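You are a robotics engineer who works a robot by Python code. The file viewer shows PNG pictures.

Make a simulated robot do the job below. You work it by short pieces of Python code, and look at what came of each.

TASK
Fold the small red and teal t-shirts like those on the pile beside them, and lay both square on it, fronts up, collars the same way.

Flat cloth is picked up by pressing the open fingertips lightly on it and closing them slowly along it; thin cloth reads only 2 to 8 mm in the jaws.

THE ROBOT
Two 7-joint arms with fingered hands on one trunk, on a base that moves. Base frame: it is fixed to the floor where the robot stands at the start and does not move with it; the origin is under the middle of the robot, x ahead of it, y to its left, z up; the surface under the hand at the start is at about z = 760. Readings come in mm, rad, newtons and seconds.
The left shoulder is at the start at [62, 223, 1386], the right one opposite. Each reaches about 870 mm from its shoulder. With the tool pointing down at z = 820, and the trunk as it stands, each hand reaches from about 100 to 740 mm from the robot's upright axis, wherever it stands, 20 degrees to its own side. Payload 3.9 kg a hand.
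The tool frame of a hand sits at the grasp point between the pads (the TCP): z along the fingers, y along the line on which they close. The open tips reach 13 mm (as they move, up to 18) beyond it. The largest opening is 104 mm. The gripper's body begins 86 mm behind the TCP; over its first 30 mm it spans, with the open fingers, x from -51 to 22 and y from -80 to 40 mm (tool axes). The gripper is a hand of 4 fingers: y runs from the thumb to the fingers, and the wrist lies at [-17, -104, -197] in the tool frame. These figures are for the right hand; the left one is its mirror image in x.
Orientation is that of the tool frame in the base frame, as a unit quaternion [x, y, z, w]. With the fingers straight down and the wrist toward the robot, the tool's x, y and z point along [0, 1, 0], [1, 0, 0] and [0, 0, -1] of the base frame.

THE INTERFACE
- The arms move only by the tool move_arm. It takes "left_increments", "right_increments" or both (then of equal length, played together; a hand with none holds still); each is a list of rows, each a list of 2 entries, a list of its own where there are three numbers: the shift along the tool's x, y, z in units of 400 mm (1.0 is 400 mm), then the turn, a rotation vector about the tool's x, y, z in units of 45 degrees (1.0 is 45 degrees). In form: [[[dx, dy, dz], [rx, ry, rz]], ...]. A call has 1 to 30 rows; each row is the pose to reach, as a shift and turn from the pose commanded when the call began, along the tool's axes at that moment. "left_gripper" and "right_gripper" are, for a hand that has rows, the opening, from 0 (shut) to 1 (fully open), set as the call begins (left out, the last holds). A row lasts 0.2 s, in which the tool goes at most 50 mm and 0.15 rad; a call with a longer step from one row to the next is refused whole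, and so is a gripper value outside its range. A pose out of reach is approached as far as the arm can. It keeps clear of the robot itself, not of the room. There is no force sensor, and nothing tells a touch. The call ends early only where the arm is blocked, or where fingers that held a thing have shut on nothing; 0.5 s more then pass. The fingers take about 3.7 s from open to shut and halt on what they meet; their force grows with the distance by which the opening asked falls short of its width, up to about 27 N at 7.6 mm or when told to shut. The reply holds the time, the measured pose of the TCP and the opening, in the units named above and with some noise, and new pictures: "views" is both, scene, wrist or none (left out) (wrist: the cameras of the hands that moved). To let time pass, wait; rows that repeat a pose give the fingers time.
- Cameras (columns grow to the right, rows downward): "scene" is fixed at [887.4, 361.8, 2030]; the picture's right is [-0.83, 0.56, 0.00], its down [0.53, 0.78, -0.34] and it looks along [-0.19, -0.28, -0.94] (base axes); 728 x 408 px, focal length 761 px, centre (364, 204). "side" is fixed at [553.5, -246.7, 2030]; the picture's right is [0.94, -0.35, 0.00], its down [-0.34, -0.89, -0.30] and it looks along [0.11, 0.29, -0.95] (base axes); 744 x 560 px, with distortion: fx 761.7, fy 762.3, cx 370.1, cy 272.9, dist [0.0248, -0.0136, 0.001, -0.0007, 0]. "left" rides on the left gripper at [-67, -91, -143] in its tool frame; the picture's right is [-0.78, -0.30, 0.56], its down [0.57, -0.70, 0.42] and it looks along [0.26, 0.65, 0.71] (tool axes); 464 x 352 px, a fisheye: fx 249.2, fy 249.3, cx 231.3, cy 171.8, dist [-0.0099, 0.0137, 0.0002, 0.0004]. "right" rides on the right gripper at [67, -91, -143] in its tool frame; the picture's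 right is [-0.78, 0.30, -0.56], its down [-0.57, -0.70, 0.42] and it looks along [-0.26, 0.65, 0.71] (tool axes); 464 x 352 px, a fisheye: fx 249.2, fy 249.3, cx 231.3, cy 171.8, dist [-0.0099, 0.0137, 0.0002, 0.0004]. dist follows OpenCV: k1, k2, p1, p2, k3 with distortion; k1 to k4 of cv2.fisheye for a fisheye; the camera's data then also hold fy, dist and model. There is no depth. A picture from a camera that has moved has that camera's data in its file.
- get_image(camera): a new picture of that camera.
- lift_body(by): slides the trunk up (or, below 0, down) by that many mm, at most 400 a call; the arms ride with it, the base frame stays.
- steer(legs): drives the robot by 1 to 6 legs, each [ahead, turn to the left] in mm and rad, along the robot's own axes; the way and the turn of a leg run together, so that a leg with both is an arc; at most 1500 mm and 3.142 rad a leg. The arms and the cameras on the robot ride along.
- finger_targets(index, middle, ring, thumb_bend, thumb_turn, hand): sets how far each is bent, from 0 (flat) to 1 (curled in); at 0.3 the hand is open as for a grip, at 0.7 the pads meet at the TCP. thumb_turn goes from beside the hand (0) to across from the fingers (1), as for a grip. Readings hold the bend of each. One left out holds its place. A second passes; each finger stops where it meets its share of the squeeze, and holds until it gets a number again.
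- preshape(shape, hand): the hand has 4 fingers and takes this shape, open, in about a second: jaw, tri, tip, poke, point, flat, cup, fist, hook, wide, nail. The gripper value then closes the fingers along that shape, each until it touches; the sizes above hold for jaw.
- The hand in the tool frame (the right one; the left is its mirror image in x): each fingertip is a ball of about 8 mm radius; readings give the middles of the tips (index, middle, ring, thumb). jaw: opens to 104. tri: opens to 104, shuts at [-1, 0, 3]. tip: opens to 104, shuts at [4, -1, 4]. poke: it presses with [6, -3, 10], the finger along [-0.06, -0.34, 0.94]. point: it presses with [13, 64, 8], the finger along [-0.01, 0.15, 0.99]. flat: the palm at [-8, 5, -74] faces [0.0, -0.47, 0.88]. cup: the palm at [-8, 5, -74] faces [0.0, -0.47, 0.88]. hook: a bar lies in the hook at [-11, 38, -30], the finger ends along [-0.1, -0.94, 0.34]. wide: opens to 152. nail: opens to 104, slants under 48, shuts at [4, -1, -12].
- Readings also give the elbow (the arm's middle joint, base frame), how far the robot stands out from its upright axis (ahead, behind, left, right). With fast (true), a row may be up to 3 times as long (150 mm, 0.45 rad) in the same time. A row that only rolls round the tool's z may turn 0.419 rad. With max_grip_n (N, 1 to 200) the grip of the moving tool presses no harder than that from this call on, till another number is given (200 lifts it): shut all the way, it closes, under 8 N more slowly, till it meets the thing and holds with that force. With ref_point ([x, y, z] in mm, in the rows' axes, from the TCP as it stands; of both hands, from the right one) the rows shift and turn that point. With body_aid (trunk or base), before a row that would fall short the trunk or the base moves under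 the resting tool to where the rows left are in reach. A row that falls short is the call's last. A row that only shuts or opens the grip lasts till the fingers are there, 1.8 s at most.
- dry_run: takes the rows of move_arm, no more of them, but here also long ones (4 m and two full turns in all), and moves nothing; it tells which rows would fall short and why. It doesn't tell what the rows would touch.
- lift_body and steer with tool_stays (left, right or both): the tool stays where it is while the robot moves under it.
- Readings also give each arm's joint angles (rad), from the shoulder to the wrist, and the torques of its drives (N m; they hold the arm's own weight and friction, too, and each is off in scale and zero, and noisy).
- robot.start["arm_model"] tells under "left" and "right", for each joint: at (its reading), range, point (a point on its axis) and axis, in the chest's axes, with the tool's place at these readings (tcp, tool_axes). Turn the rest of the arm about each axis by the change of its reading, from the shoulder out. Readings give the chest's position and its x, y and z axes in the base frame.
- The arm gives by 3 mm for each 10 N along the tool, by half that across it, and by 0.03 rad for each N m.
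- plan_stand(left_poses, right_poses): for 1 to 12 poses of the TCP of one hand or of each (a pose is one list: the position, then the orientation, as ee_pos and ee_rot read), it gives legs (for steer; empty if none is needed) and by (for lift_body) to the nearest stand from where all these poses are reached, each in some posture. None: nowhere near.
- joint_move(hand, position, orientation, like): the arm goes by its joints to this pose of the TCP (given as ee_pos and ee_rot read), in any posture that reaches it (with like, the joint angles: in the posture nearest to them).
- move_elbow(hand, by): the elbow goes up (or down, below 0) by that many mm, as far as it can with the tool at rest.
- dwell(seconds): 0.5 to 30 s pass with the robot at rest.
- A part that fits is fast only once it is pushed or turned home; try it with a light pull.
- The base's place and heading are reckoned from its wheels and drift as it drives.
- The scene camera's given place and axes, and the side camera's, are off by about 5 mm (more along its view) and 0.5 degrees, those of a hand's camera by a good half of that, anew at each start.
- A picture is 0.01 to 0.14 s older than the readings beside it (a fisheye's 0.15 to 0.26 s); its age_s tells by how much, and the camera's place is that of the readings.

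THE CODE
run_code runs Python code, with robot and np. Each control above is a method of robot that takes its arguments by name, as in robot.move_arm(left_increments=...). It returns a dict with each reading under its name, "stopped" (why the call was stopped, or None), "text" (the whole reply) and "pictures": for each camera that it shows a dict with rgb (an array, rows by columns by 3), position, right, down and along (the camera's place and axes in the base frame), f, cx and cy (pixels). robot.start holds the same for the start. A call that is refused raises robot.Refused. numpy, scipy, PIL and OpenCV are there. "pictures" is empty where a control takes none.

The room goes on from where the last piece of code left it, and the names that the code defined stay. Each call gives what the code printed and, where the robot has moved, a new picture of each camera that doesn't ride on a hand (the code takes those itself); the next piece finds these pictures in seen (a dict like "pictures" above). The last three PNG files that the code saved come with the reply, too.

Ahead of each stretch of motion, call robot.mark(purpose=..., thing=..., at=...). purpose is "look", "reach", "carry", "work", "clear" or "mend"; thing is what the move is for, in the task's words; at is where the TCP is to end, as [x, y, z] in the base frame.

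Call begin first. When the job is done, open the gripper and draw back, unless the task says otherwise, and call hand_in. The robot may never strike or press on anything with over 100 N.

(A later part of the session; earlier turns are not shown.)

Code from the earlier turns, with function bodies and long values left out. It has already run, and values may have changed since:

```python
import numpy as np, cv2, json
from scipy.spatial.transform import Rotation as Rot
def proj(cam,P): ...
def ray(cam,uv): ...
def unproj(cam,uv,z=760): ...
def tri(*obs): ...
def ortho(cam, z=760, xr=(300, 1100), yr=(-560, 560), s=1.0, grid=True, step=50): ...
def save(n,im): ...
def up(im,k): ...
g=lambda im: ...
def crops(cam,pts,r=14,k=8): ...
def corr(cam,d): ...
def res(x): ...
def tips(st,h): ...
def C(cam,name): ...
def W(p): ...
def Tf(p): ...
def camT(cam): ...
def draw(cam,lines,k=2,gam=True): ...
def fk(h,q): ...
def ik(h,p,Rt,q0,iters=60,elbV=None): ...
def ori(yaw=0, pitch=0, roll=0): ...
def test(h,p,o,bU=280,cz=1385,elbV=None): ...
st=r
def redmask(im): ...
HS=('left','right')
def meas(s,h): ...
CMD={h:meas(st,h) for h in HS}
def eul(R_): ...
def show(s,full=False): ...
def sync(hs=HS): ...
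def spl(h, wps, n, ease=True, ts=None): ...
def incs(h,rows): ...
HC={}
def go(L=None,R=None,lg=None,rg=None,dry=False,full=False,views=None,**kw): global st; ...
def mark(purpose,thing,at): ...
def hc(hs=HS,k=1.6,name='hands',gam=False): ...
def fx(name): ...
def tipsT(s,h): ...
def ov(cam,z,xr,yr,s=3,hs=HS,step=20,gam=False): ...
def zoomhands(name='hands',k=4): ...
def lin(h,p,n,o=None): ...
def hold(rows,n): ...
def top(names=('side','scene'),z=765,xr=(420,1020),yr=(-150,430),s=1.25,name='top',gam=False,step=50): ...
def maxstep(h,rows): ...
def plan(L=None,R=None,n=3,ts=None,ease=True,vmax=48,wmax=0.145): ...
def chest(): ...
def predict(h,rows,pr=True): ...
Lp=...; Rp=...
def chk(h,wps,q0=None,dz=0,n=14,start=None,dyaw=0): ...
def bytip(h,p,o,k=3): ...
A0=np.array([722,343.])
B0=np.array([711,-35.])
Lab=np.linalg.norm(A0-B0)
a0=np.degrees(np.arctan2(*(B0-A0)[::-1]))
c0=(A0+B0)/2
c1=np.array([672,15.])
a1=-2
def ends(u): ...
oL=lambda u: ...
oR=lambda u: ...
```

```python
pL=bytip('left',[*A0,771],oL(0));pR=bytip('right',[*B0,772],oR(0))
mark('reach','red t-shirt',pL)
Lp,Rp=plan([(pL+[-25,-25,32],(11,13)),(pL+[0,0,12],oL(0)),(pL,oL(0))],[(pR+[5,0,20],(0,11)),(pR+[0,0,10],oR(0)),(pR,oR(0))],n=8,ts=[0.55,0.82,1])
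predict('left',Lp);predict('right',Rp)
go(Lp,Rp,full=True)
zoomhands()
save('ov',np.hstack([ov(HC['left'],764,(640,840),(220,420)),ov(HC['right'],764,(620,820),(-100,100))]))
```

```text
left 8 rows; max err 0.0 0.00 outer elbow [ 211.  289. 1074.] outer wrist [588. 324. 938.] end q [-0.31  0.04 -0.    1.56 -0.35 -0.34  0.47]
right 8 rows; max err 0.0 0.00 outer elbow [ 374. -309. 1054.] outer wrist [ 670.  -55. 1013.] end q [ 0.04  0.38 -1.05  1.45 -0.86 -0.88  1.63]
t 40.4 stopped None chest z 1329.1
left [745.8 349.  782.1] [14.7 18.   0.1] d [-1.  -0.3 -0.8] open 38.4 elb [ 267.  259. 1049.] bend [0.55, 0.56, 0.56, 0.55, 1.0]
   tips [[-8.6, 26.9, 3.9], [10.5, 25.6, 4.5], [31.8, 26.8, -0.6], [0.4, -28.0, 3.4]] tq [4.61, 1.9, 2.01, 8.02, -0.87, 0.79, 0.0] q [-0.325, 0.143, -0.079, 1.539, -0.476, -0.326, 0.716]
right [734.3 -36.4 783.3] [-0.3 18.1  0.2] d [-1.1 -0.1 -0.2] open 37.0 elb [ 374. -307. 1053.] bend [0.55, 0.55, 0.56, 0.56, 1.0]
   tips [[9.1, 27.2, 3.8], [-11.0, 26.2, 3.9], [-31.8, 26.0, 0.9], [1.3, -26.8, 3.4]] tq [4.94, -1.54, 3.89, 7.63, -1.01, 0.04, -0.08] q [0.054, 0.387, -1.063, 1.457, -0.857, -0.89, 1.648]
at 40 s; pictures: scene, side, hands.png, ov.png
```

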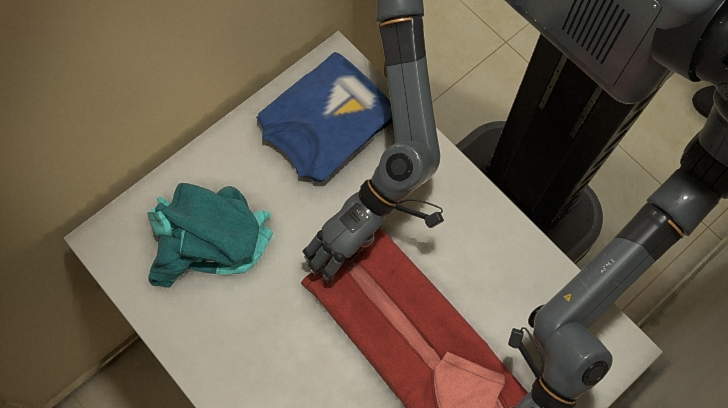

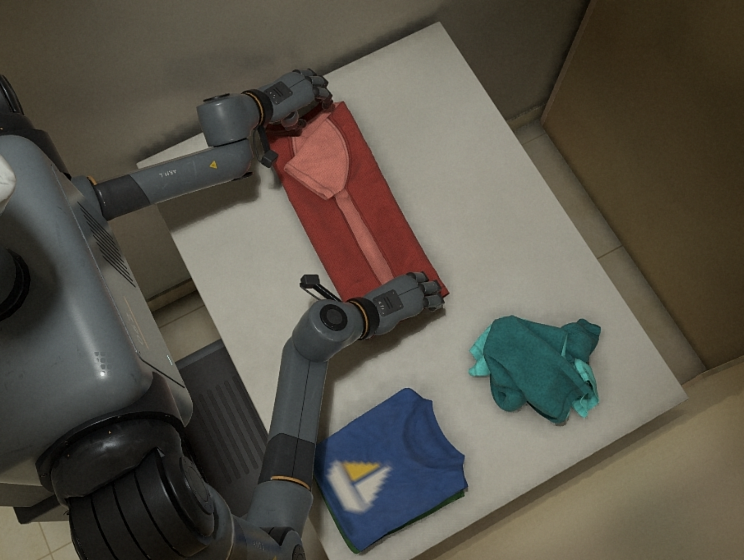

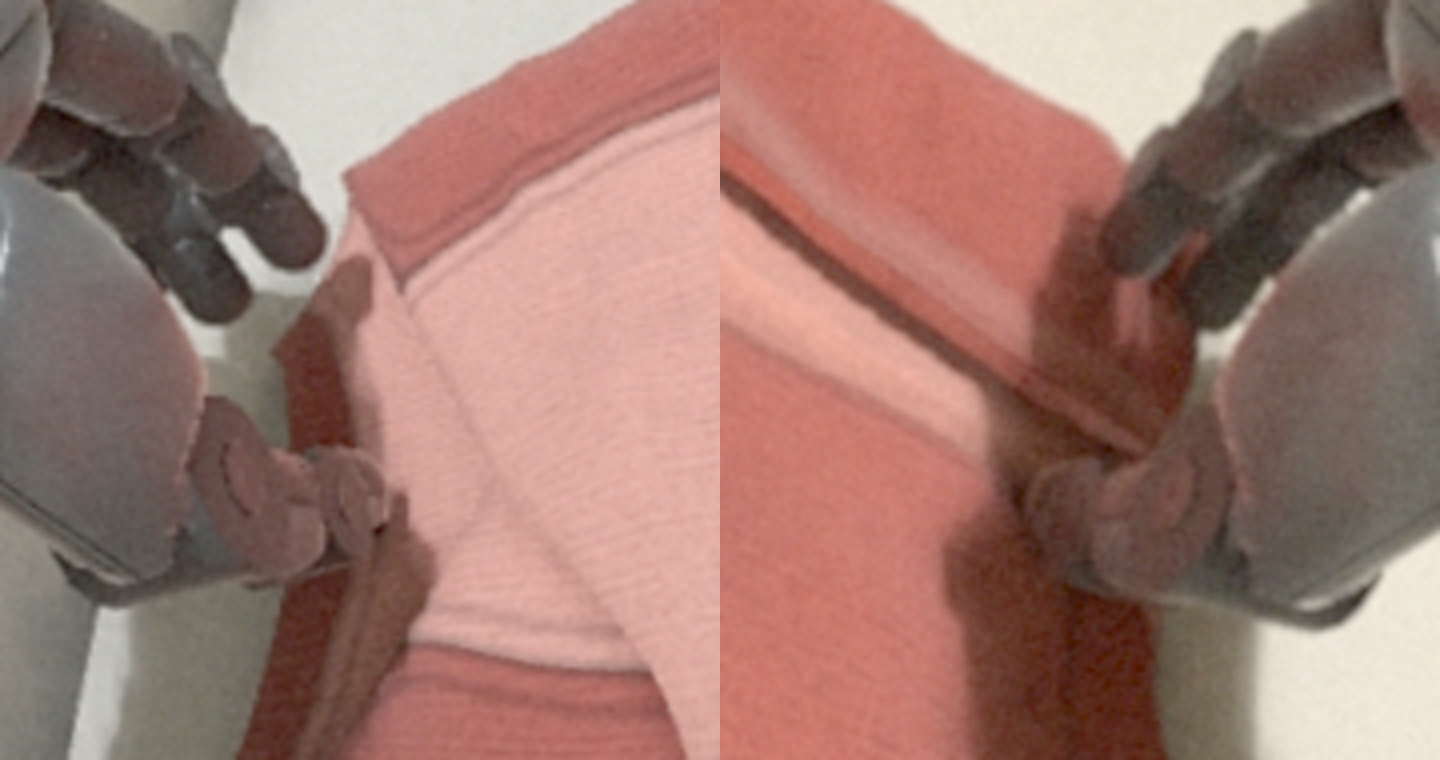

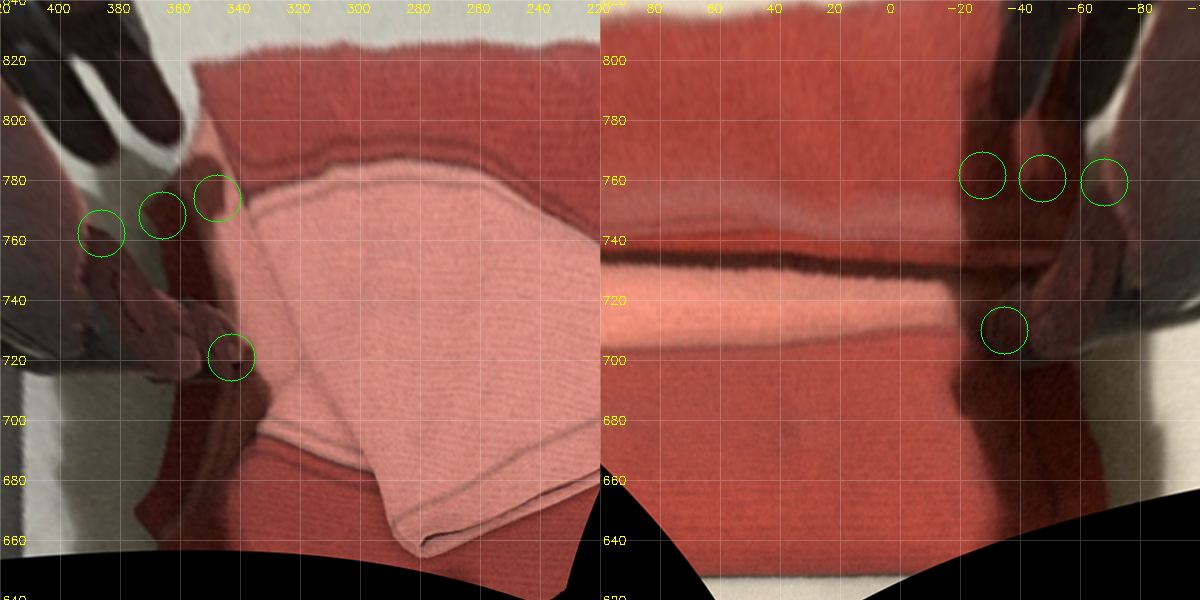

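```python
A0=np.array([722,341.]);B0=np.array([715,-35.]);Lab=np.linalg.norm(A0-B0);a0=np.degrees(np.arctan2(*(B0-A0)[::-1]));c0=(A0+B0)/2
ZT={'left':767.,'right':769.}
go(lin('left',bytip('left',[*A0,ZT['left']],oL(0)),1),lin('right',bytip('right',[*B0,ZT['right']],oR(0)),1))
def adj(target=1.6):
    for h in HS:
        d=meas(st,h)[0][2]-CMD[h][0][2];ZT[h]+=float(np.clip(d-target,-2.5,2.5))
    print(ZT)
def slide(u0,u1,n):
    v=np.minimum(1,np.minimum(np.arange(n)+0.7,n-np.arange(n)-0.3)/2.0);us=u0+(u1-u0)*np.cumsum(v)/v.sum()
    Lp=[(bytip('left',[*ends(u)[0],ZT['left']],oL(u)),ori(*oL(u))) for u in us]
    Rp=[(bytip('right',[*ends(u)[1],ZT['right']],oR(u)),ori(*oR(u))) for u in us]
    return Lp,Rp
adj()
mark('work','red t-shirt',bytip('left',[*ends(1)[0],768],oL(1)))
Lp,Rp=slide(0,0.17,6);go(Lp,Rp)
hc()
top(xr=(420,960),yr=(-160,420),s=1.25,gam=True)
```

```text
t 41.8 stopped None chest z 1329.3
left [745.6 346.9 779.6] [14.8 18.   0. ] d [-1.2 -0.4  0.7] open 36.9 elb [ 269.  256. 1048.] bend [0.55, 0.56, 0.56, 0.56, 1.0]
right [737.6 -36.1 782.6] [-0.2 17.8  0.2] d [-1.8  0.2  2.1] open 37.8 elb [ 377. -306. 1053.] bend [0.55, 0.55, 0.56, 0.55, 1.0]
{'left': 766.113932002098, 'right': 769.4847523953479}
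t 43.5 stopped None chest z 1329.4
left [691.  323.2 779.3] [ 7.1 18.1  0. ] d [ 0.7 -0.1  1.7] open 36.9 elb [ 216.  276. 1069.] bend [0.55, 0.56, 0.56, 0.55, 1.0]
right [780.7 -43.6 782.1] [ 1.7 17.9 -0.1] d [-1.5  0.4  1.2] open 36.9 elb [ 403. -302. 1056.] bend [0.55, 0.55, 0.56, 0.56, 1.0]
at 44 s; pictures: scene, side, hands.png, top.png
```

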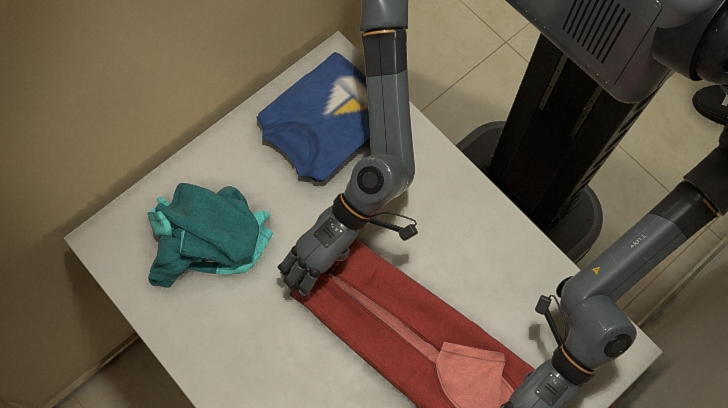

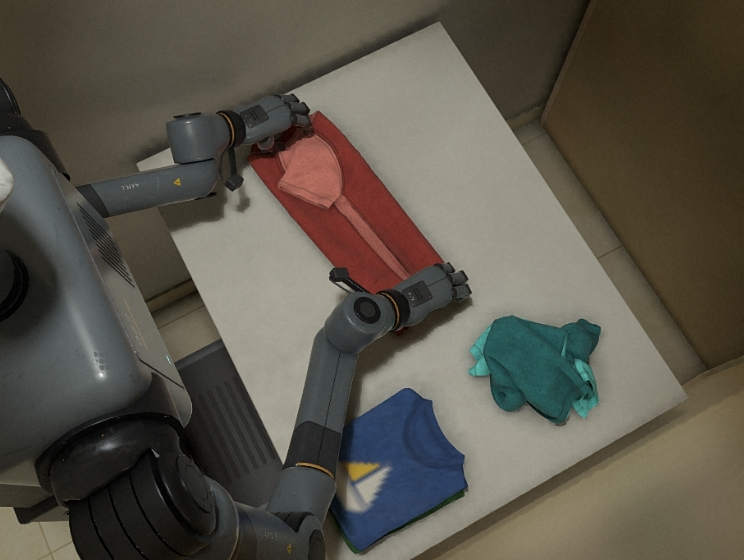

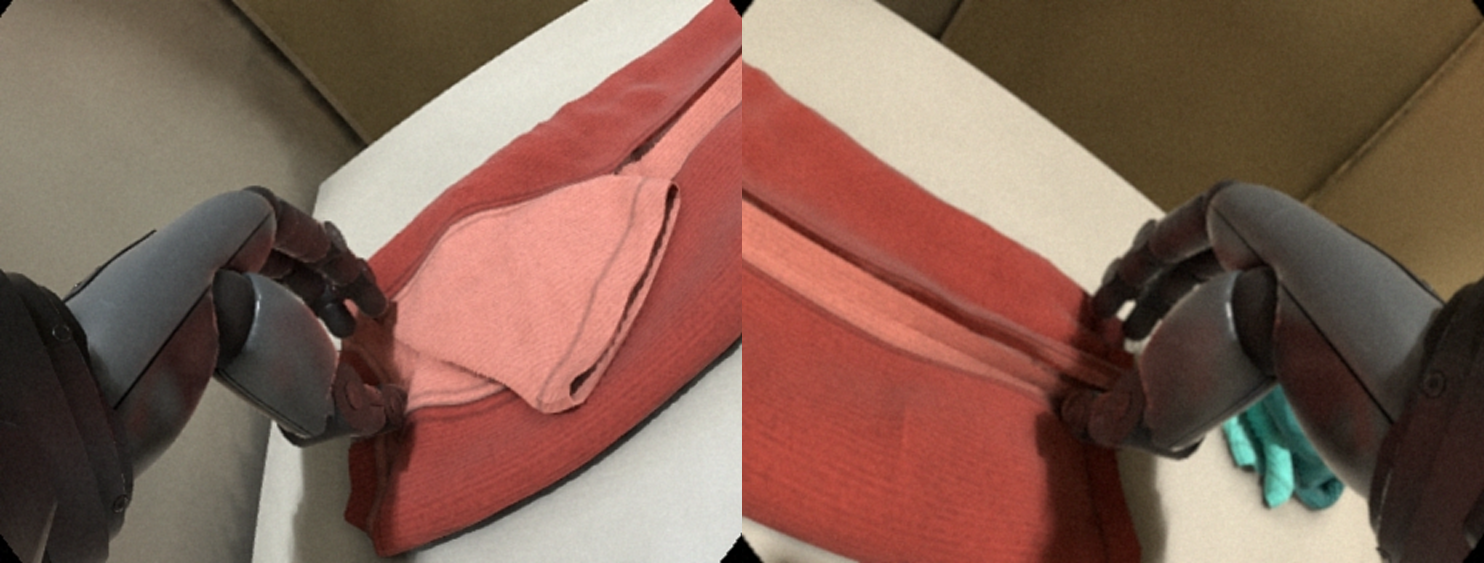

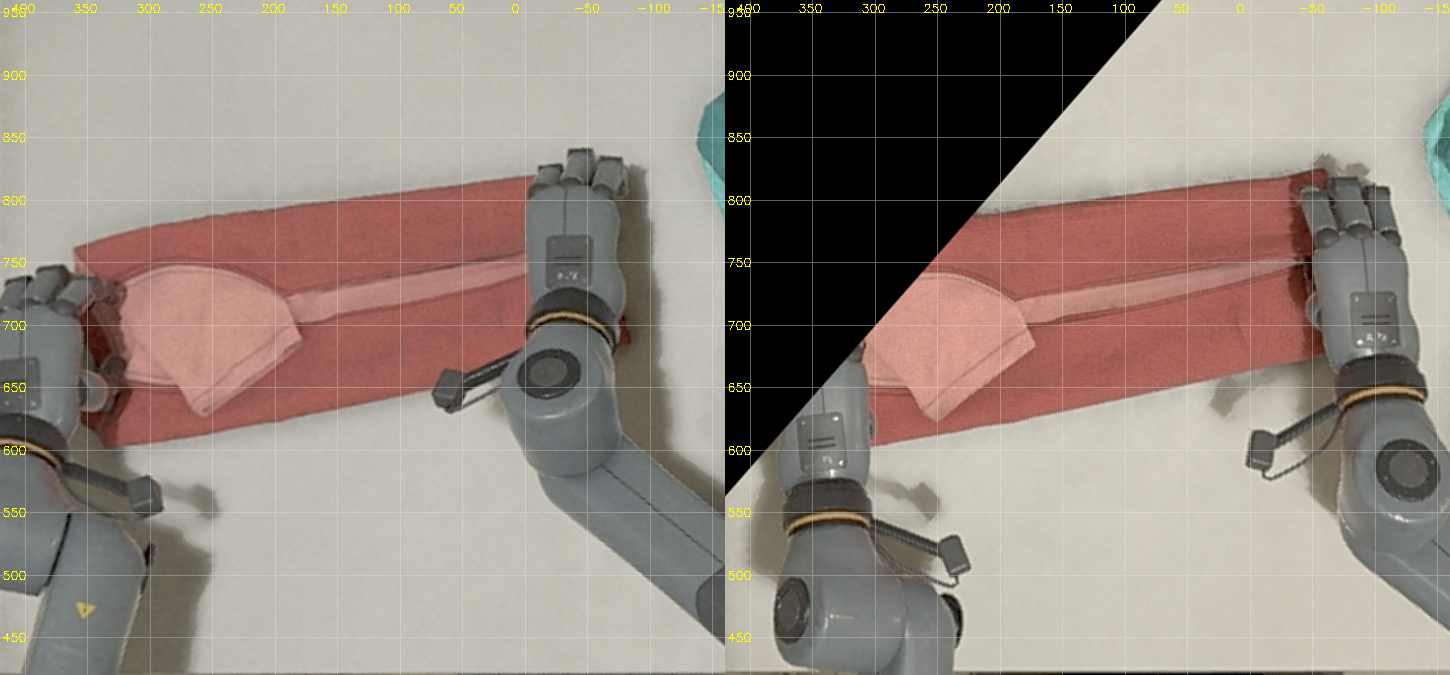

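```python
zoomhands()
a=ortho(fx('side'),z=768,xr=(560,880),yr=(-100,400),s=2.8,grid=False);save('a',g(a))
a=ortho(fx('scene'),z=768,xr=(560,880),yr=(-100,400),s=2.8,grid=False);save('b',g(a))
```

```text
at 44 s; pictures: hands.png, a.png, b.png
```

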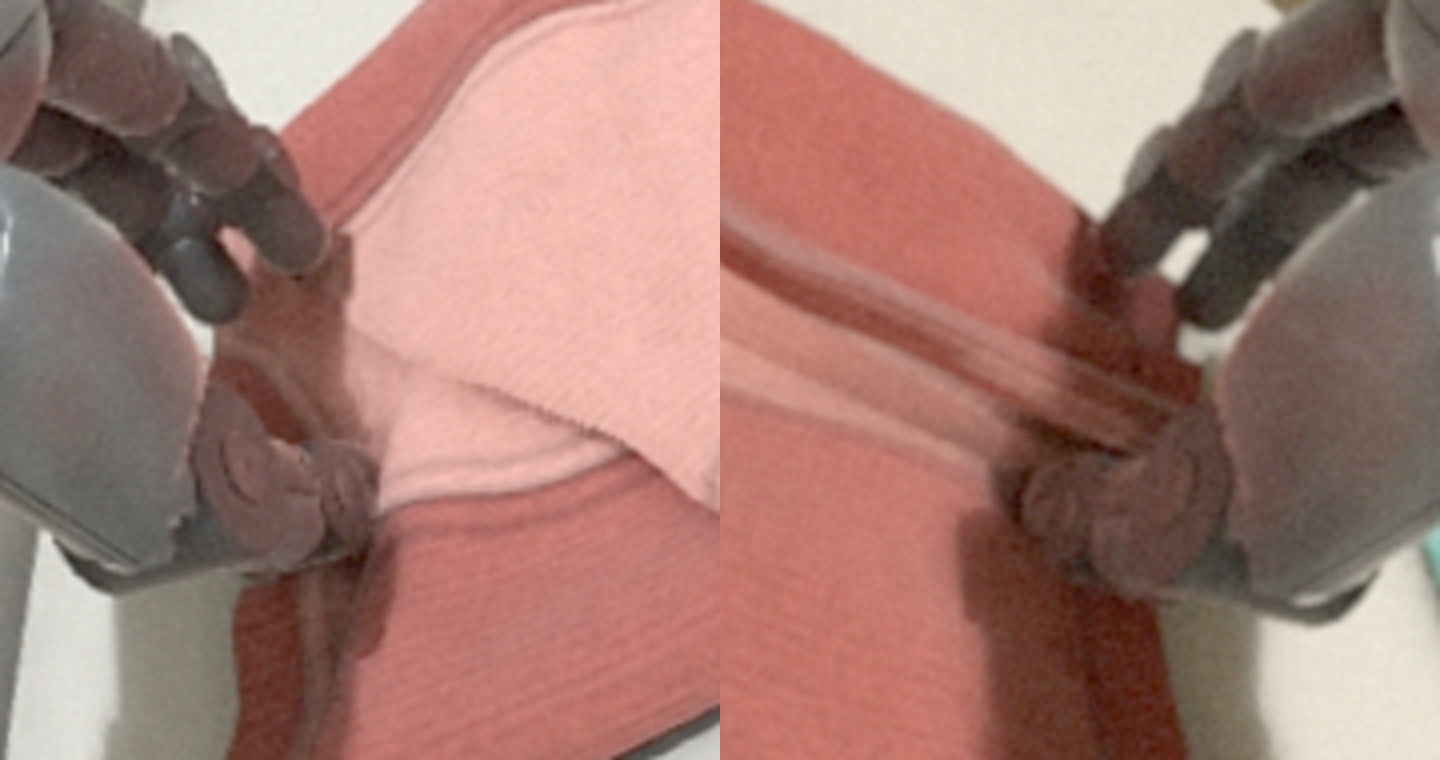

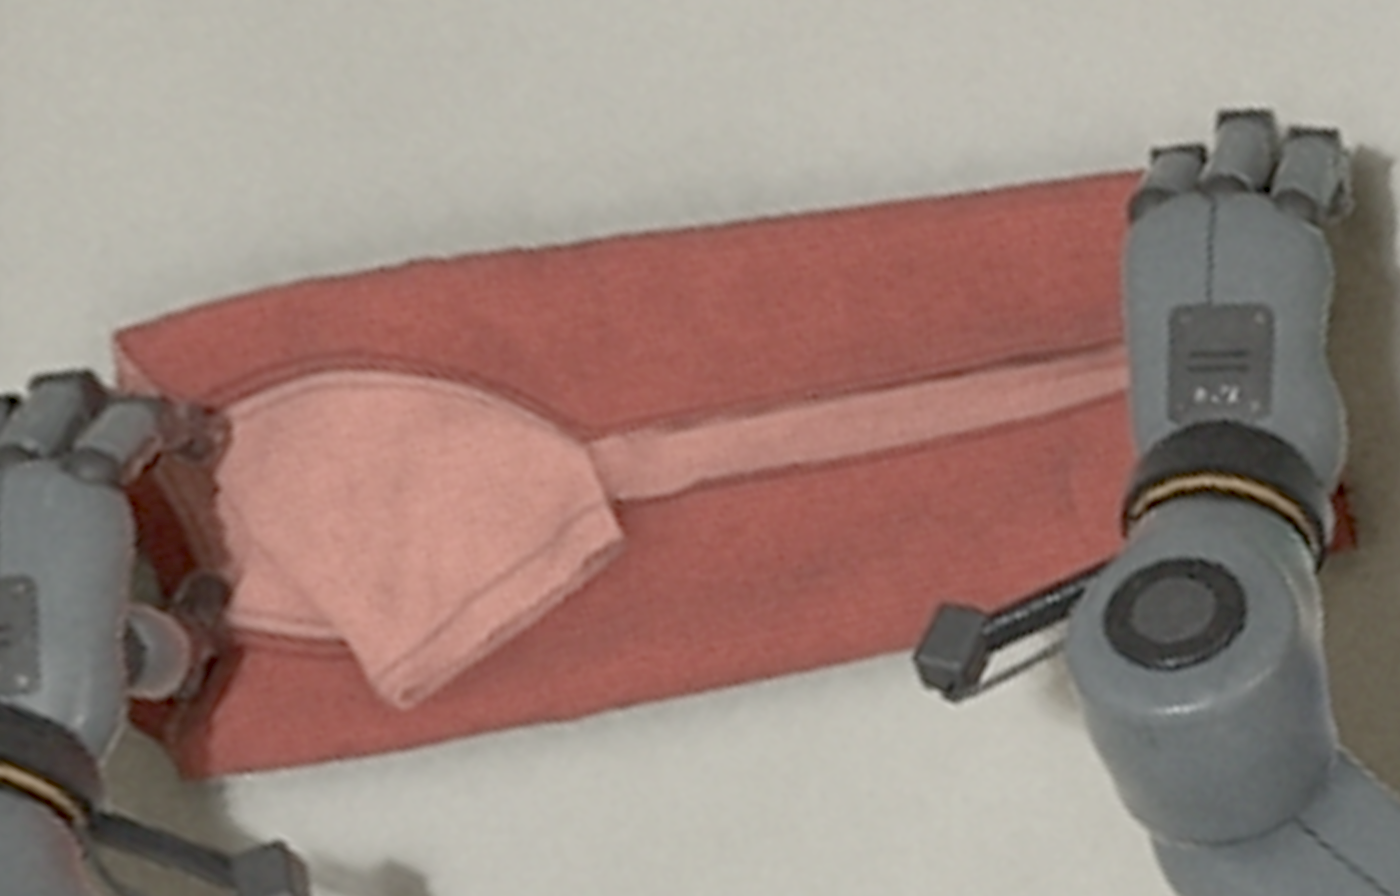

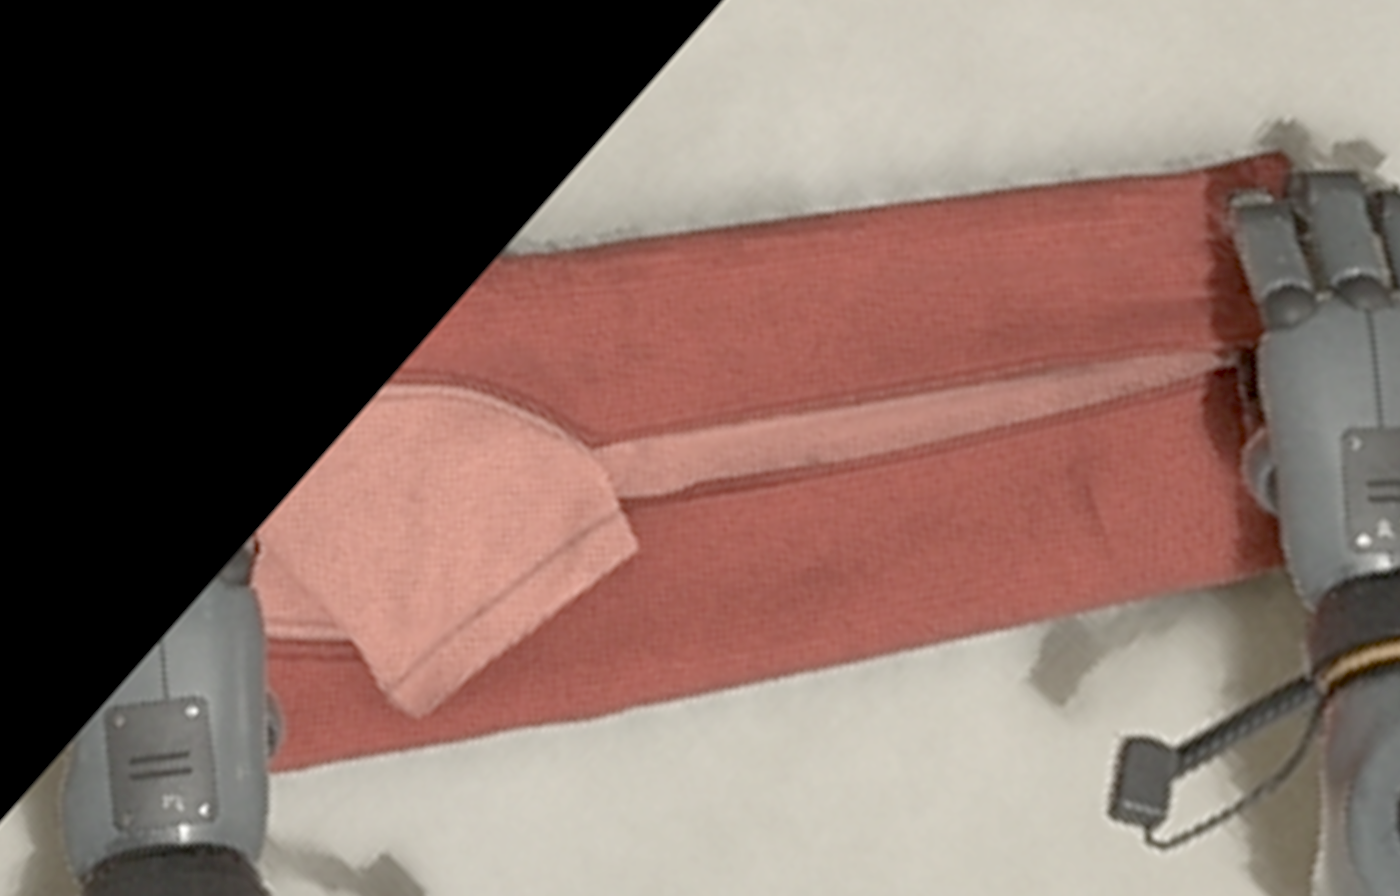

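```python
A_,B_,_,_=ends(0.17);print(A_,B_);adj()
ax=np.array([np.sin(np.radians(10)),-np.cos(np.radians(10))]);nx=np.array([-ax[1],ax[0]])
A1=A_+55*ax+13*nx;B1=B_+57*ax-14*nx;print(A1,B1,np.linalg.norm(A1-B1),Lab)
pL=bytip('left',[*A1,ZT['left']],oL(.17));pR=bytip('right',[*B1,ZT['right']],oR(.17))
mark('mend','red t-shirt',pL)
Lp,Rp=plan([(pL,oL(.17))],[(pR,oR(.17))],n=7)
predict('left',Lp);predict('right',Rp)
go(Lp,Rp)
hc()
top(xr=(520,900),yr=(-200,360),s=1.3,gam=True)
```

```text
[664.868 320.324] [756.322 -44.452]
{'left': 766.2252563080534, 'right': 769.058558560808}
[687.221 268.417] [ 752.433 -103.017] 377.11463163751154 376.06515392947534
left 7 rows; max err 0.0 0.00 outer elbow [ 216.  271. 1067.] outer wrist [531. 317. 932.] end q [-0.45  0.07 -0.18  1.63 -0.55 -0.27  0.65]
right 7 rows; max err 0.0 0.00 outer elbow [ 387. -341. 1068.] outer wrist [ 618. -124.  935.] end q [ 0.09  0.51 -0.98  1.44 -0.78 -0.72  1.64]
t 45.7 stopped None chest z 1329.6
left [708.7 273.8 780.3] [ 6.7 17.6  0.3] d [-1.9  2.   3.1] open 39.1 elb [ 230.  238. 1059.] bend [0.55, 0.56, 0.56, 0.55, 1.0]
right [ 775.7 -100.7  782.3] [ 1.5 18.   0.1] d [-1.6  1.5  2.2] open 36.9 elb [ 389. -342. 1068.] bend [0.55, 0.55, 0.56, 0.56, 1.0]
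at 46 s; pictures: scene, side, hands.png, top.png
```

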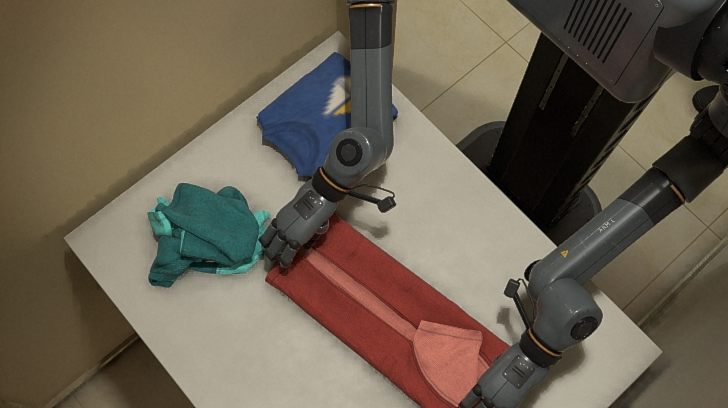

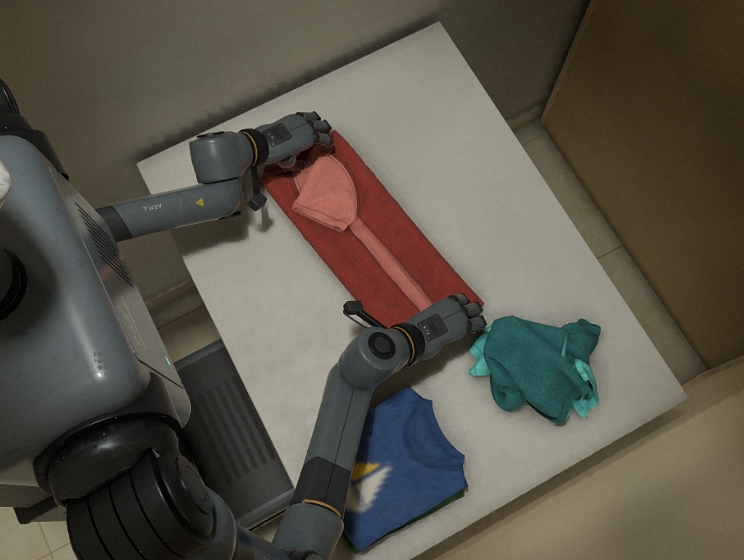

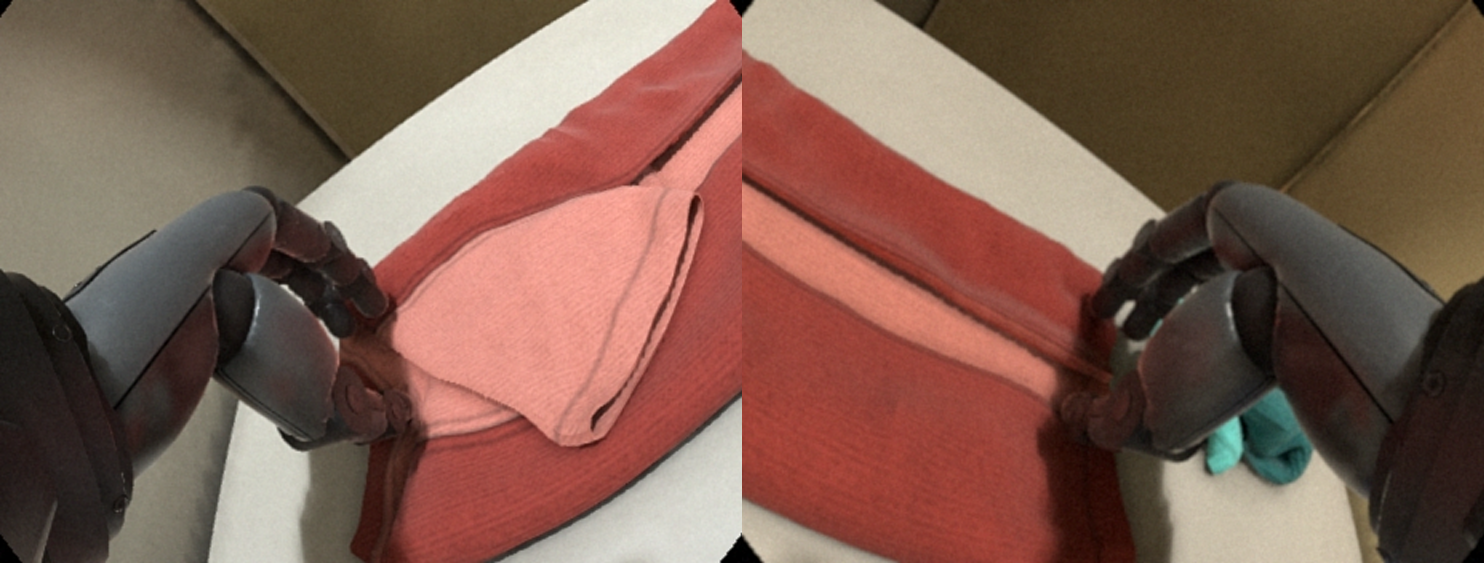

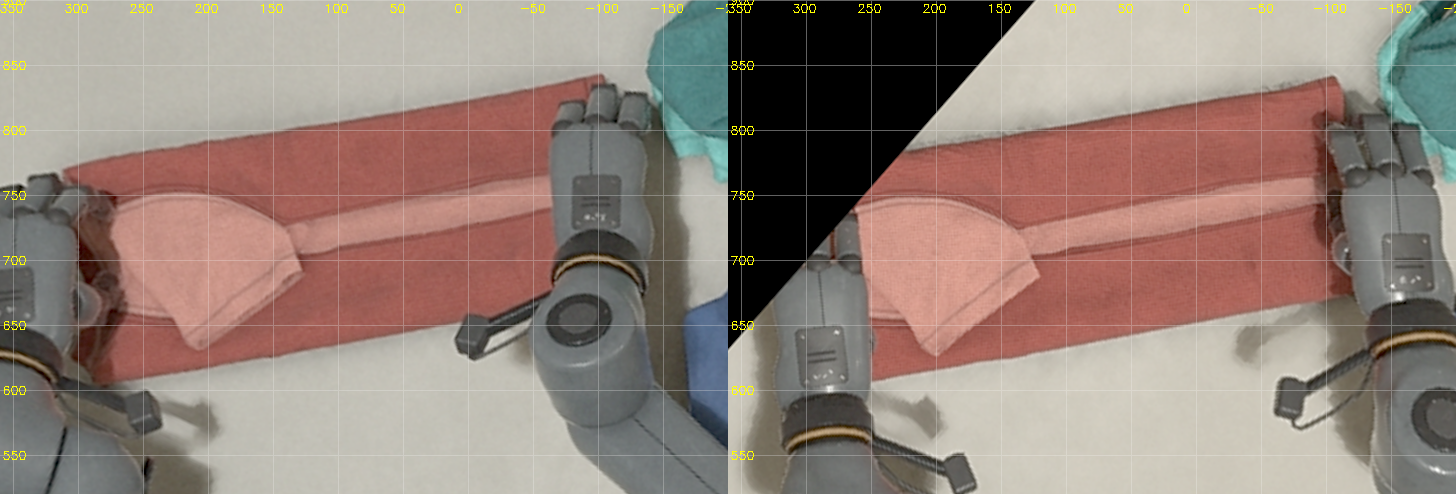

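```python
AX=np.array([np.sin(np.radians(9.6)),-np.cos(np.radians(9.6))]);O=np.array([682,297.]);YW=-80.4
sp=lambda a,z,t=0:np.r_[O+a*AX+t*np.array([-AX[1],AX[0]]),z]
fold=[(list(sp(45,790).round()),(YW,3)),(list(sp(72,773).round()),(YW,3)),(list(sp(110,860).round()),(YW,-5)),(list(sp(222,900).round()),(YW,-15)),(list(sp(368,802).round()),(YW,-38))]
q=chk('left',[([695,250,815],(-40,8))]+fold)
c,A=chest()
for ev in(330,300,280):
    q,e,er,P=ik('left',A.T@(np.array([695,250,815])-c),A.T@ori(-40,8),st['left_joint angles'],elbV=ev,iters=200);print(ev,e,np.round(P[3]@A.T+c))
    chk('left',fold,q0=q,start=np.array([695,250,815,-40,8,0.]))
q=chk('right',[([740,-120,830],(-10,10)),([590,-140,900],(-40,0)),([752,-100,780],(YW,0)),([720,-180,1000],(-40,-10)),([600,-264,980],(0,-10)),([670,-264,830],(0,-30))])
```

```text
left [695, 250, 815] (-40, 8) err 0/0 0.00 q [ 0.06  1.2  -1.    1.84  0.28 -0.12  0.56] elb [ 361.  484. 1203.] wr [606. 347. 995.]
left [np.float64(690.0), np.float64(253.0), np.float64(790.0)] (-80.4, 3) err 0/0 0.00 q [ 0.98  1.14 -2.1   1.51  0.18  0.45  0.61] elb [ 517.  451. 1273.] wr [688. 369. 981.]
left [np.float64(694.0), np.float64(226.0), np.float64(773.0)] (-80.4, 3) err 0/0 0.00 q [ 0.95  1.06 -2.07  1.47  0.21  0.4   0.61] elb [ 526.  438. 1255.] wr [692. 342. 964.]
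left [np.float64(700.0), np.float64(189.0), np.float64(860.0)] (-80.4, -5) err 0/0 0.00 q [ 1.39  1.11 -2.36  1.79  0.11  0.2   0.91] elb [ 560.  424. 1347.] wr [ 702.  277. 1065.]
left [np.float64(719.0), np.float64(78.0), np.float64(900.0)] (-80.4, -15) err 3/3 0.01 q [ 1.78  0.65 -2.54  1.83  0.3   0.06  1.26] elb [ 630.  290. 1411.] wr [ 728.  128. 1118.]
left [np.float64(743.0), np.float64(-66.0), np.float64(802.0)] (-80.4, -38) err 0/43 0.00 q [ 1.42 -0.16 -2.54  0.59 -0.57  0.79  2.46] elb [ 601.  101. 1246.] wr [ 766. -102. 1021.]
330 0.00044355241671593297 [ 262.  330. 1068.]
left [np.float64(690.0), np.float64(253.0), np.float64(790.0)] (-80.4, 3) err 0/0 0.00 q [-0.03  0.61 -0.27  1.64  1.26 -1.22 -1.34] elb [ 352.  383. 1087.] wr [687. 369. 981.]
left [np.float64(694.0), np.float64(226.0), np.float64(773.0)] (-80.4, 3) err 0/0 0.00 q [-0.01  0.56 -0.32  1.59  1.21 -1.17 -1.32] elb [ 359.  369. 1079.] wr [691. 342. 964.]
left [np.float64(700.0), np.float64(189.0), np.float64(860.0)] (-80.4, -5) err 0/0 0.00 q [ 0.01  0.6  -0.38  1.91  1.01 -1.32 -0.95] elb [ 365.  378. 1085.] wr [ 702.  277. 1065.]
left [np.float64(719.0), np.float64(78.0), np.float64(900.0)] (-80.4, -15) err 0/0 0.00 q [ 0.26  0.42 -0.64  1.89  0.72 -1.49 -0.59] elb [ 436.  322. 1075.] wr [ 727.  130. 1117.]
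left [np.float64(743.0), np.float64(-66.0), np.float64(802.0)] (-80.4, -38) err 0/0 0.00 q [ 0.73 -0.15 -1.02  0.85  0.56 -1.36 -0.39] elb [ 528.  134. 1124.] wr [ 766. -101. 1021.]
300 0.001209595576559278 [ 263.  300. 1058.]
left [np.float64(690.0), np.float64(253.0), np.float64(790.0)] (-80.4, 3) err 0/0 0.00 q [-0.05  0.51 -0.18  1.63  1.18 -1.3  -1.37] elb [ 348.  362. 1074.] wr [687. 369. 981.]
left [np.float64(694.0), np.float64(226.0), np.float64(773.0)] (-80.4, 3) err 0/0 0.00 q [-0.03  0.47 -0.24  1.59  1.13 -1.25 -1.36] elb [ 355.  348. 1068.] wr [691. 342. 964.]
left [np.float64(700.0), np.float64(189.0), np.float64(860.0)] (-80.4, -5) err 0/0 0.00 q [-0.01  0.49 -0.31  1.9   0.93 -1.41 -1.  ] elb [ 358.  352. 1070.] wr [ 702.  277. 1065.]
left [np.float64(719.0), np.float64(78.0), np.float64(900.0)] (-80.4, -15) err 0/0 0.00 q [ 0.22  0.33 -0.58  1.88  0.65 -1.55 -0.65] elb [ 425.  300. 1063.] wr [ 727.  130. 1117.]
left [np.float64(743.0), np.float64(-66.0), np.float64(802.0)] (-80.4, -38) err 0/0 0.00 q [ 0.7  -0.18 -0.95  0.83  0.48 -1.37 -0.42] elb [ 521.  128. 1121.] wr [ 766. -101. 1021.]
280 0.006626822350269673 [ 266.  280. 1053.]
left [np.float64(690.0), np.float64(253.0), np.float64(790.0)] (-80.4, 3) err 0/0 0.00 q [-0.05  0.45 -0.13  1.62  1.13 -1.35 -1.39] elb [ 346.  346. 1067.] wr [687. 369. 981.]
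left [np.float64(694.0), np.float64(226.0), np.float64(773.0)] (-80.4, 3) err 0/0 0.00 q [-0.03  0.41 -0.18  1.58  1.08 -1.3  -1.38] elb [ 353.  333. 1061.] wr [691. 342. 964.]
left [np.float64(700.0), np.float64(189.0), np.float64(860.0)] (-80.4, -5) err 0/0 0.00 q [-0.02  0.42 -0.26  1.9   0.88 -1.46 -1.04] elb [ 355.  334. 1062.] wr [ 702.  277. 1065.]
left [np.float64(719.0), np.float64(78.0), np.float64(900.0)] (-80.4, -15) err 0/0 0.00 q [ 0.19  0.27 -0.54  1.87  0.6  -1.58 -0.7 ] elb [ 418.  284. 1057.] wr [ 727.  130. 1117.]
left [np.float64(743.0), np.float64(-66.0), np.float64(802.0)] (-80.4, -38) err 0/0 0.00 q [ 0.68 -0.21 -0.9   0.82  0.43 -1.37 -0.45] elb [ 516.  123. 1119.] wr [ 766. -101. 1021.]
right [740, -120, 830] (-10, 10) err 0/0 0.00 q [ 0.01  0.54 -0.93  1.76 -0.51 -1.07  1.43] elb [ 362. -352. 1070.] wr [ 602. -113. 1005.]
right [590, -140, 900] (-40, 0) err 0/0 0.00 q [-0.35  0.45 -0.93  2.19 -0.65 -1.64  1.57] elb [ 253. -325. 1071.] wr [ 499.  -86. 1097.]
right [752, -100, 780] (-80.4, 0) err 0/0 0.00 q [ 0.24 -0.11 -0.62  1.08 -0.5  -1.67  2.14] elb [ 428. -169. 1057.] wr [718.   0. 977.]
right [720, -180, 1000] (-40, -10) err 0/0 0.00 q [ 0.04  0.24 -0.48  2.17 -0.22 -1.92  1.13] elb [ 380. -277. 1047.] wr [ 657. -149. 1212.]
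right [600, -264, 980] (0, -10) err 25/25 0.06 q [-0.54  0.   -0.15  2.48 -0.02 -1.57 -0.02] elb [ 214. -212. 1066.] wr [ 538. -280. 1171.]
right [670, -264, 830] (0, -30) err 0/4 0.00 q [-0.12  0.03 -0.05  1.81  0.02 -1.57  0.03] elb [ 334. -229. 1039.] wr [ 678. -281. 1052.]
at 46 s; pictures: none, as the robot has not moved
```

```python
for mid in [[([712,268,815],(10,-12)),([715,215,850],(-35,-20)),([700,215,830],(-75,-10))],
            [([712,268,815],(15,-15)),([730,200,870],(-20,-30)),([705,200,840],(-75,-18))],
            [([712,268,815],(15,-15)),([700,190,900],(0,-30)),([690,190,860],(-78,-25))]]:
    chk('left',mid+fold);print()
```

```text
left [712, 268, 815] (10, -12) err 0/0 0.00 q [-0.19  0.34 -0.31  1.83  0.05 -1.16  0.53] elb [ 304.  311. 1054.] wr [ 649.  274. 1029.]
left [715, 215, 850] (-35, -20) err 0/0 0.00 q [ 0.03  0.54 -0.47  1.88  0.51 -1.34 -0.06] elb [ 368.  361. 1076.] wr [ 699.  247. 1070.]
left [700, 215, 830] (-75, -10) err 0/0 0.00 q [ 0.04  0.71 -0.49  1.86  0.97 -1.19 -0.83] elb [ 371.  400. 1102.] wr [ 698.  286. 1042.]
left [np.float64(690.0), np.float64(253.0), np.float64(790.0)] (-80.4, 3) err 0/0 0.00 q [-0.01  0.72 -0.37  1.64  1.36 -1.12 -1.31] elb [ 359.  406. 1105.] wr [687. 369. 981.]
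left [np.float64(694.0), np.float64(226.0), np.float64(773.0)] (-80.4, 3) err 0/0 0.00 q [ 0.03  0.66 -0.42  1.6   1.3  -1.08 -1.29] elb [ 368.  391. 1095.] wr [691. 342. 964.]
left [np.float64(700.0), np.float64(189.0), np.float64(860.0)] (-80.4, -5) err 0/0 0.00 q [ 0.06  0.72 -0.47  1.92  1.08 -1.22 -0.89] elb [ 376.  404. 1105.] wr [ 702.  277. 1065.]
left [np.float64(719.0), np.float64(78.0), np.float64(900.0)] (-80.4, -15) err 0/0 0.00 q [ 0.32  0.52 -0.72  1.91  0.8  -1.42 -0.52] elb [ 450.  345. 1090.] wr [ 727.  130. 1117.]
left [np.float64(743.0), np.float64(-66.0), np.float64(802.0)] (-80.4, -38) err 0/0 0.00 q [ 0.76 -0.12 -1.1   0.87  0.64 -1.34 -0.35] elb [ 536.  141. 1128.] wr [ 766. -101. 1021.]

left [712, 268, 815] (15, -15) err 0/0 0.00 q [-0.16  0.27 -0.27  1.8   0.02 -1.24  0.55] elb [ 313.  292. 1048.] wr [ 659.  271. 1032.]
left [730, 200, 870] (-20, -30) err 0/0 0.00 q [ 0.15  0.34 -0.41  1.75  0.36 -1.62  0.13] elb [ 408.  307. 1061.] wr [ 743.  213. 1092.]
left [705, 200, 840] (-75, -18) err 0/0 0.00 q [ 0.08  0.56 -0.49  1.85  0.75 -1.38 -0.75] elb [ 383.  365. 1080.] wr [ 711.  242. 1059.]
left [np.float64(690.0), np.float64(253.0), np.float64(790.0)] (-80.4, 3) err 0/0 0.00 q [-0.03  0.61 -0.27  1.64  1.26 -1.22 -1.34] elb [ 352.  383. 1087.] wr [687. 369. 981.]
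left [np.float64(694.0), np.float64(226.0), np.float64(773.0)] (-80.4, 3) err 0/0 0.00 q [-0.01  0.56 -0.32  1.59  1.21 -1.17 -1.32] elb [ 359.  369. 1079.] wr [691. 342. 964.]
left [np.float64(700.0), np.float64(189.0), np.float64(860.0)] (-80.4, -5) err 0/0 0.00 q [ 0.01  0.6  -0.38  1.91  1.01 -1.32 -0.95] elb [ 365.  378. 1085.] wr [ 702.  277. 1065.]
left [np.float64(719.0), np.float64(78.0), np.float64(900.0)] (-80.4, -15) err 0/0 0.00 q [ 0.26  0.42 -0.64  1.89  0.72 -1.49 -0.59] elb [ 436.  322. 1075.] wr [ 727.  130. 1117.]
left [np.float64(743.0), np.float64(-66.0), np.float64(802.0)] (-80.4, -38) err 0/0 0.00 q [ 0.73 -0.15 -1.02  0.85  0.56 -1.36 -0.39] elb [ 528.  134. 1124.] wr [ 766. -101. 1021.]

left [712, 268, 815] (15, -15) err 0/0 0.00 q [-0.16  0.27 -0.27  1.8   0.02 -1.24  0.55] elb [ 313.  292. 1048.] wr [ 659.  271. 1032.]
left [700, 190, 900] (0, -30) err 0/0 0.00 q [ 0.04  0.24 -0.35  1.92  0.2  -1.75  0.41] elb [ 376.  282. 1048.] wr [ 708.  207. 1122.]
left [690, 190, 860] (-78, -25) err 0/0 0.00 q [ 0.1   0.54 -0.56  1.92  0.65 -1.52 -0.69] elb [ 389.  358. 1078.] wr [ 704.  205. 1082.]
left [np.float64(690.0), np.float64(253.0), np.float64(790.0)] (-80.4, 3) err 0/0 0.00 q [-0.04  0.59 -0.25  1.63  1.24 -1.24 -1.35] elb [ 350.  378. 1084.] wr [687. 369. 981.]
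left [np.float64(694.0), np.float64(226.0), np.float64(773.0)] (-80.4, 3) err 0/0 0.00 q [-0.01  0.54 -0.3   1.59  1.2  -1.19 -1.33] elb [ 358.  364. 1076.] wr [691. 342. 964.]
left [np.float64(700.0), np.float64(189.0), np.float64(860.0)] (-80.4, -5) err 0/0 0.00 q [ 0.01  0.57 -0.36  1.91  0.99 -1.34 -0.96] elb [ 363.  372. 1081.] wr [ 702.  277. 1065.]
left [np.float64(719.0), np.float64(78.0), np.float64(900.0)] (-80.4, -15) err 0/0 0.00 q [ 0.25  0.4  -0.63  1.89  0.71 -1.5  -0.6 ] elb [ 434.  317. 1072.] wr [ 727.  130. 1117.]
left [np.float64(743.0), np.float64(-66.0), np.float64(802.0)] (-80.4, -38) err 0/0 0.00 q [ 0.72 -0.16 -1.    0.84  0.54 -1.36 -0.4 ] elb [ 526.  133. 1123.] wr [ 766. -101. 1021.]
at 46 s; pictures: none, as the robot has not moved
```

```python
mark('reach','red t-shirt',sp(45,790))
Lp,Rp=plan([([712,268,812],(10,-8)),([716,215,850],(-18,-22)),([705,205,840],(-50,-18))],[([765,-98,815],(-2,2)),([670,-100,865],(-22,-8)),([580,-120,880],(-45,-5))],n=10,ts=[0.33,0.67,1])
o=predict('left',Lp);o=predict('right',Rp)
```

```text
left 16 rows; max err 0.0 0.00 outer elbow [ 365.  368. 1080.] outer wrist [ 640.  271. 1026.] end q [ 0.02  0.57 -0.5   1.89  0.61 -1.29 -0.31]
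right 16 rows; max err 0.0 0.00 outer elbow [ 408. -350. 1077.] outer wrist [ 621. -123.  940.] end q [-0.24  0.47 -1.01  2.15 -0.5  -1.73  1.74]
at 46 s; pictures: none, as the robot has not moved
```

```python
Lp,Rp=plan([([712,268,812],(10,-8)),([716,215,850],(-15,-24))],[([765,-92,815],(-4,2)),([600,-110,875],(-35,-8))],n=9,ts=[0.42,1])
o=predict('left',Lp);o=predict('right',Rp)
go(Lp,Rp,lg=0.6,rg=0.6)
c,A=chest();q,e,er,P=ik('left',A.T@(CMD['left'][0]-c),A.T@CMD['left'][1],st['left_joint angles'],elbV=255,iters=200);print(P[3]@A.T+c)
top(('side',),xr=(520,900),yr=(-200,360),s=2.2,gam=True)
```

```text
left 11 rows; max err 0.0 0.00 outer elbow [ 370.  332. 1062.] outer wrist [ 638.  272. 1024.] end q [ 0.03  0.43 -0.43  1.84  0.35 -1.45  0.23]
right 11 rows; max err 0.0 0.00 outer elbow [ 396. -343. 1071.] outer wrist [ 622. -122.  941.] end q [-0.2   0.48 -0.96  2.14 -0.4  -1.64  1.58]
t 49.0 stopped None chest z 1329.5
left [715.  214.8 848.9] [-15.  -24.1   0.3] d [-1.  -0.2 -1.1] open 61.6 elb [ 371.  336. 1064.] bend [0.46, 0.46, 0.46, 0.46, 1.0]
right [ 599.4 -110.6  874.8] [-35.2  -8.    0.1] d [-0.6 -0.6 -0.2] open 62.5 elb [ 295. -336. 1066.] bend [0.46, 0.46, 0.46, 0.46, 1.0]
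[ 359.036  255.037 1041.594]
at 49 s; pictures: scene, side, top.png
```

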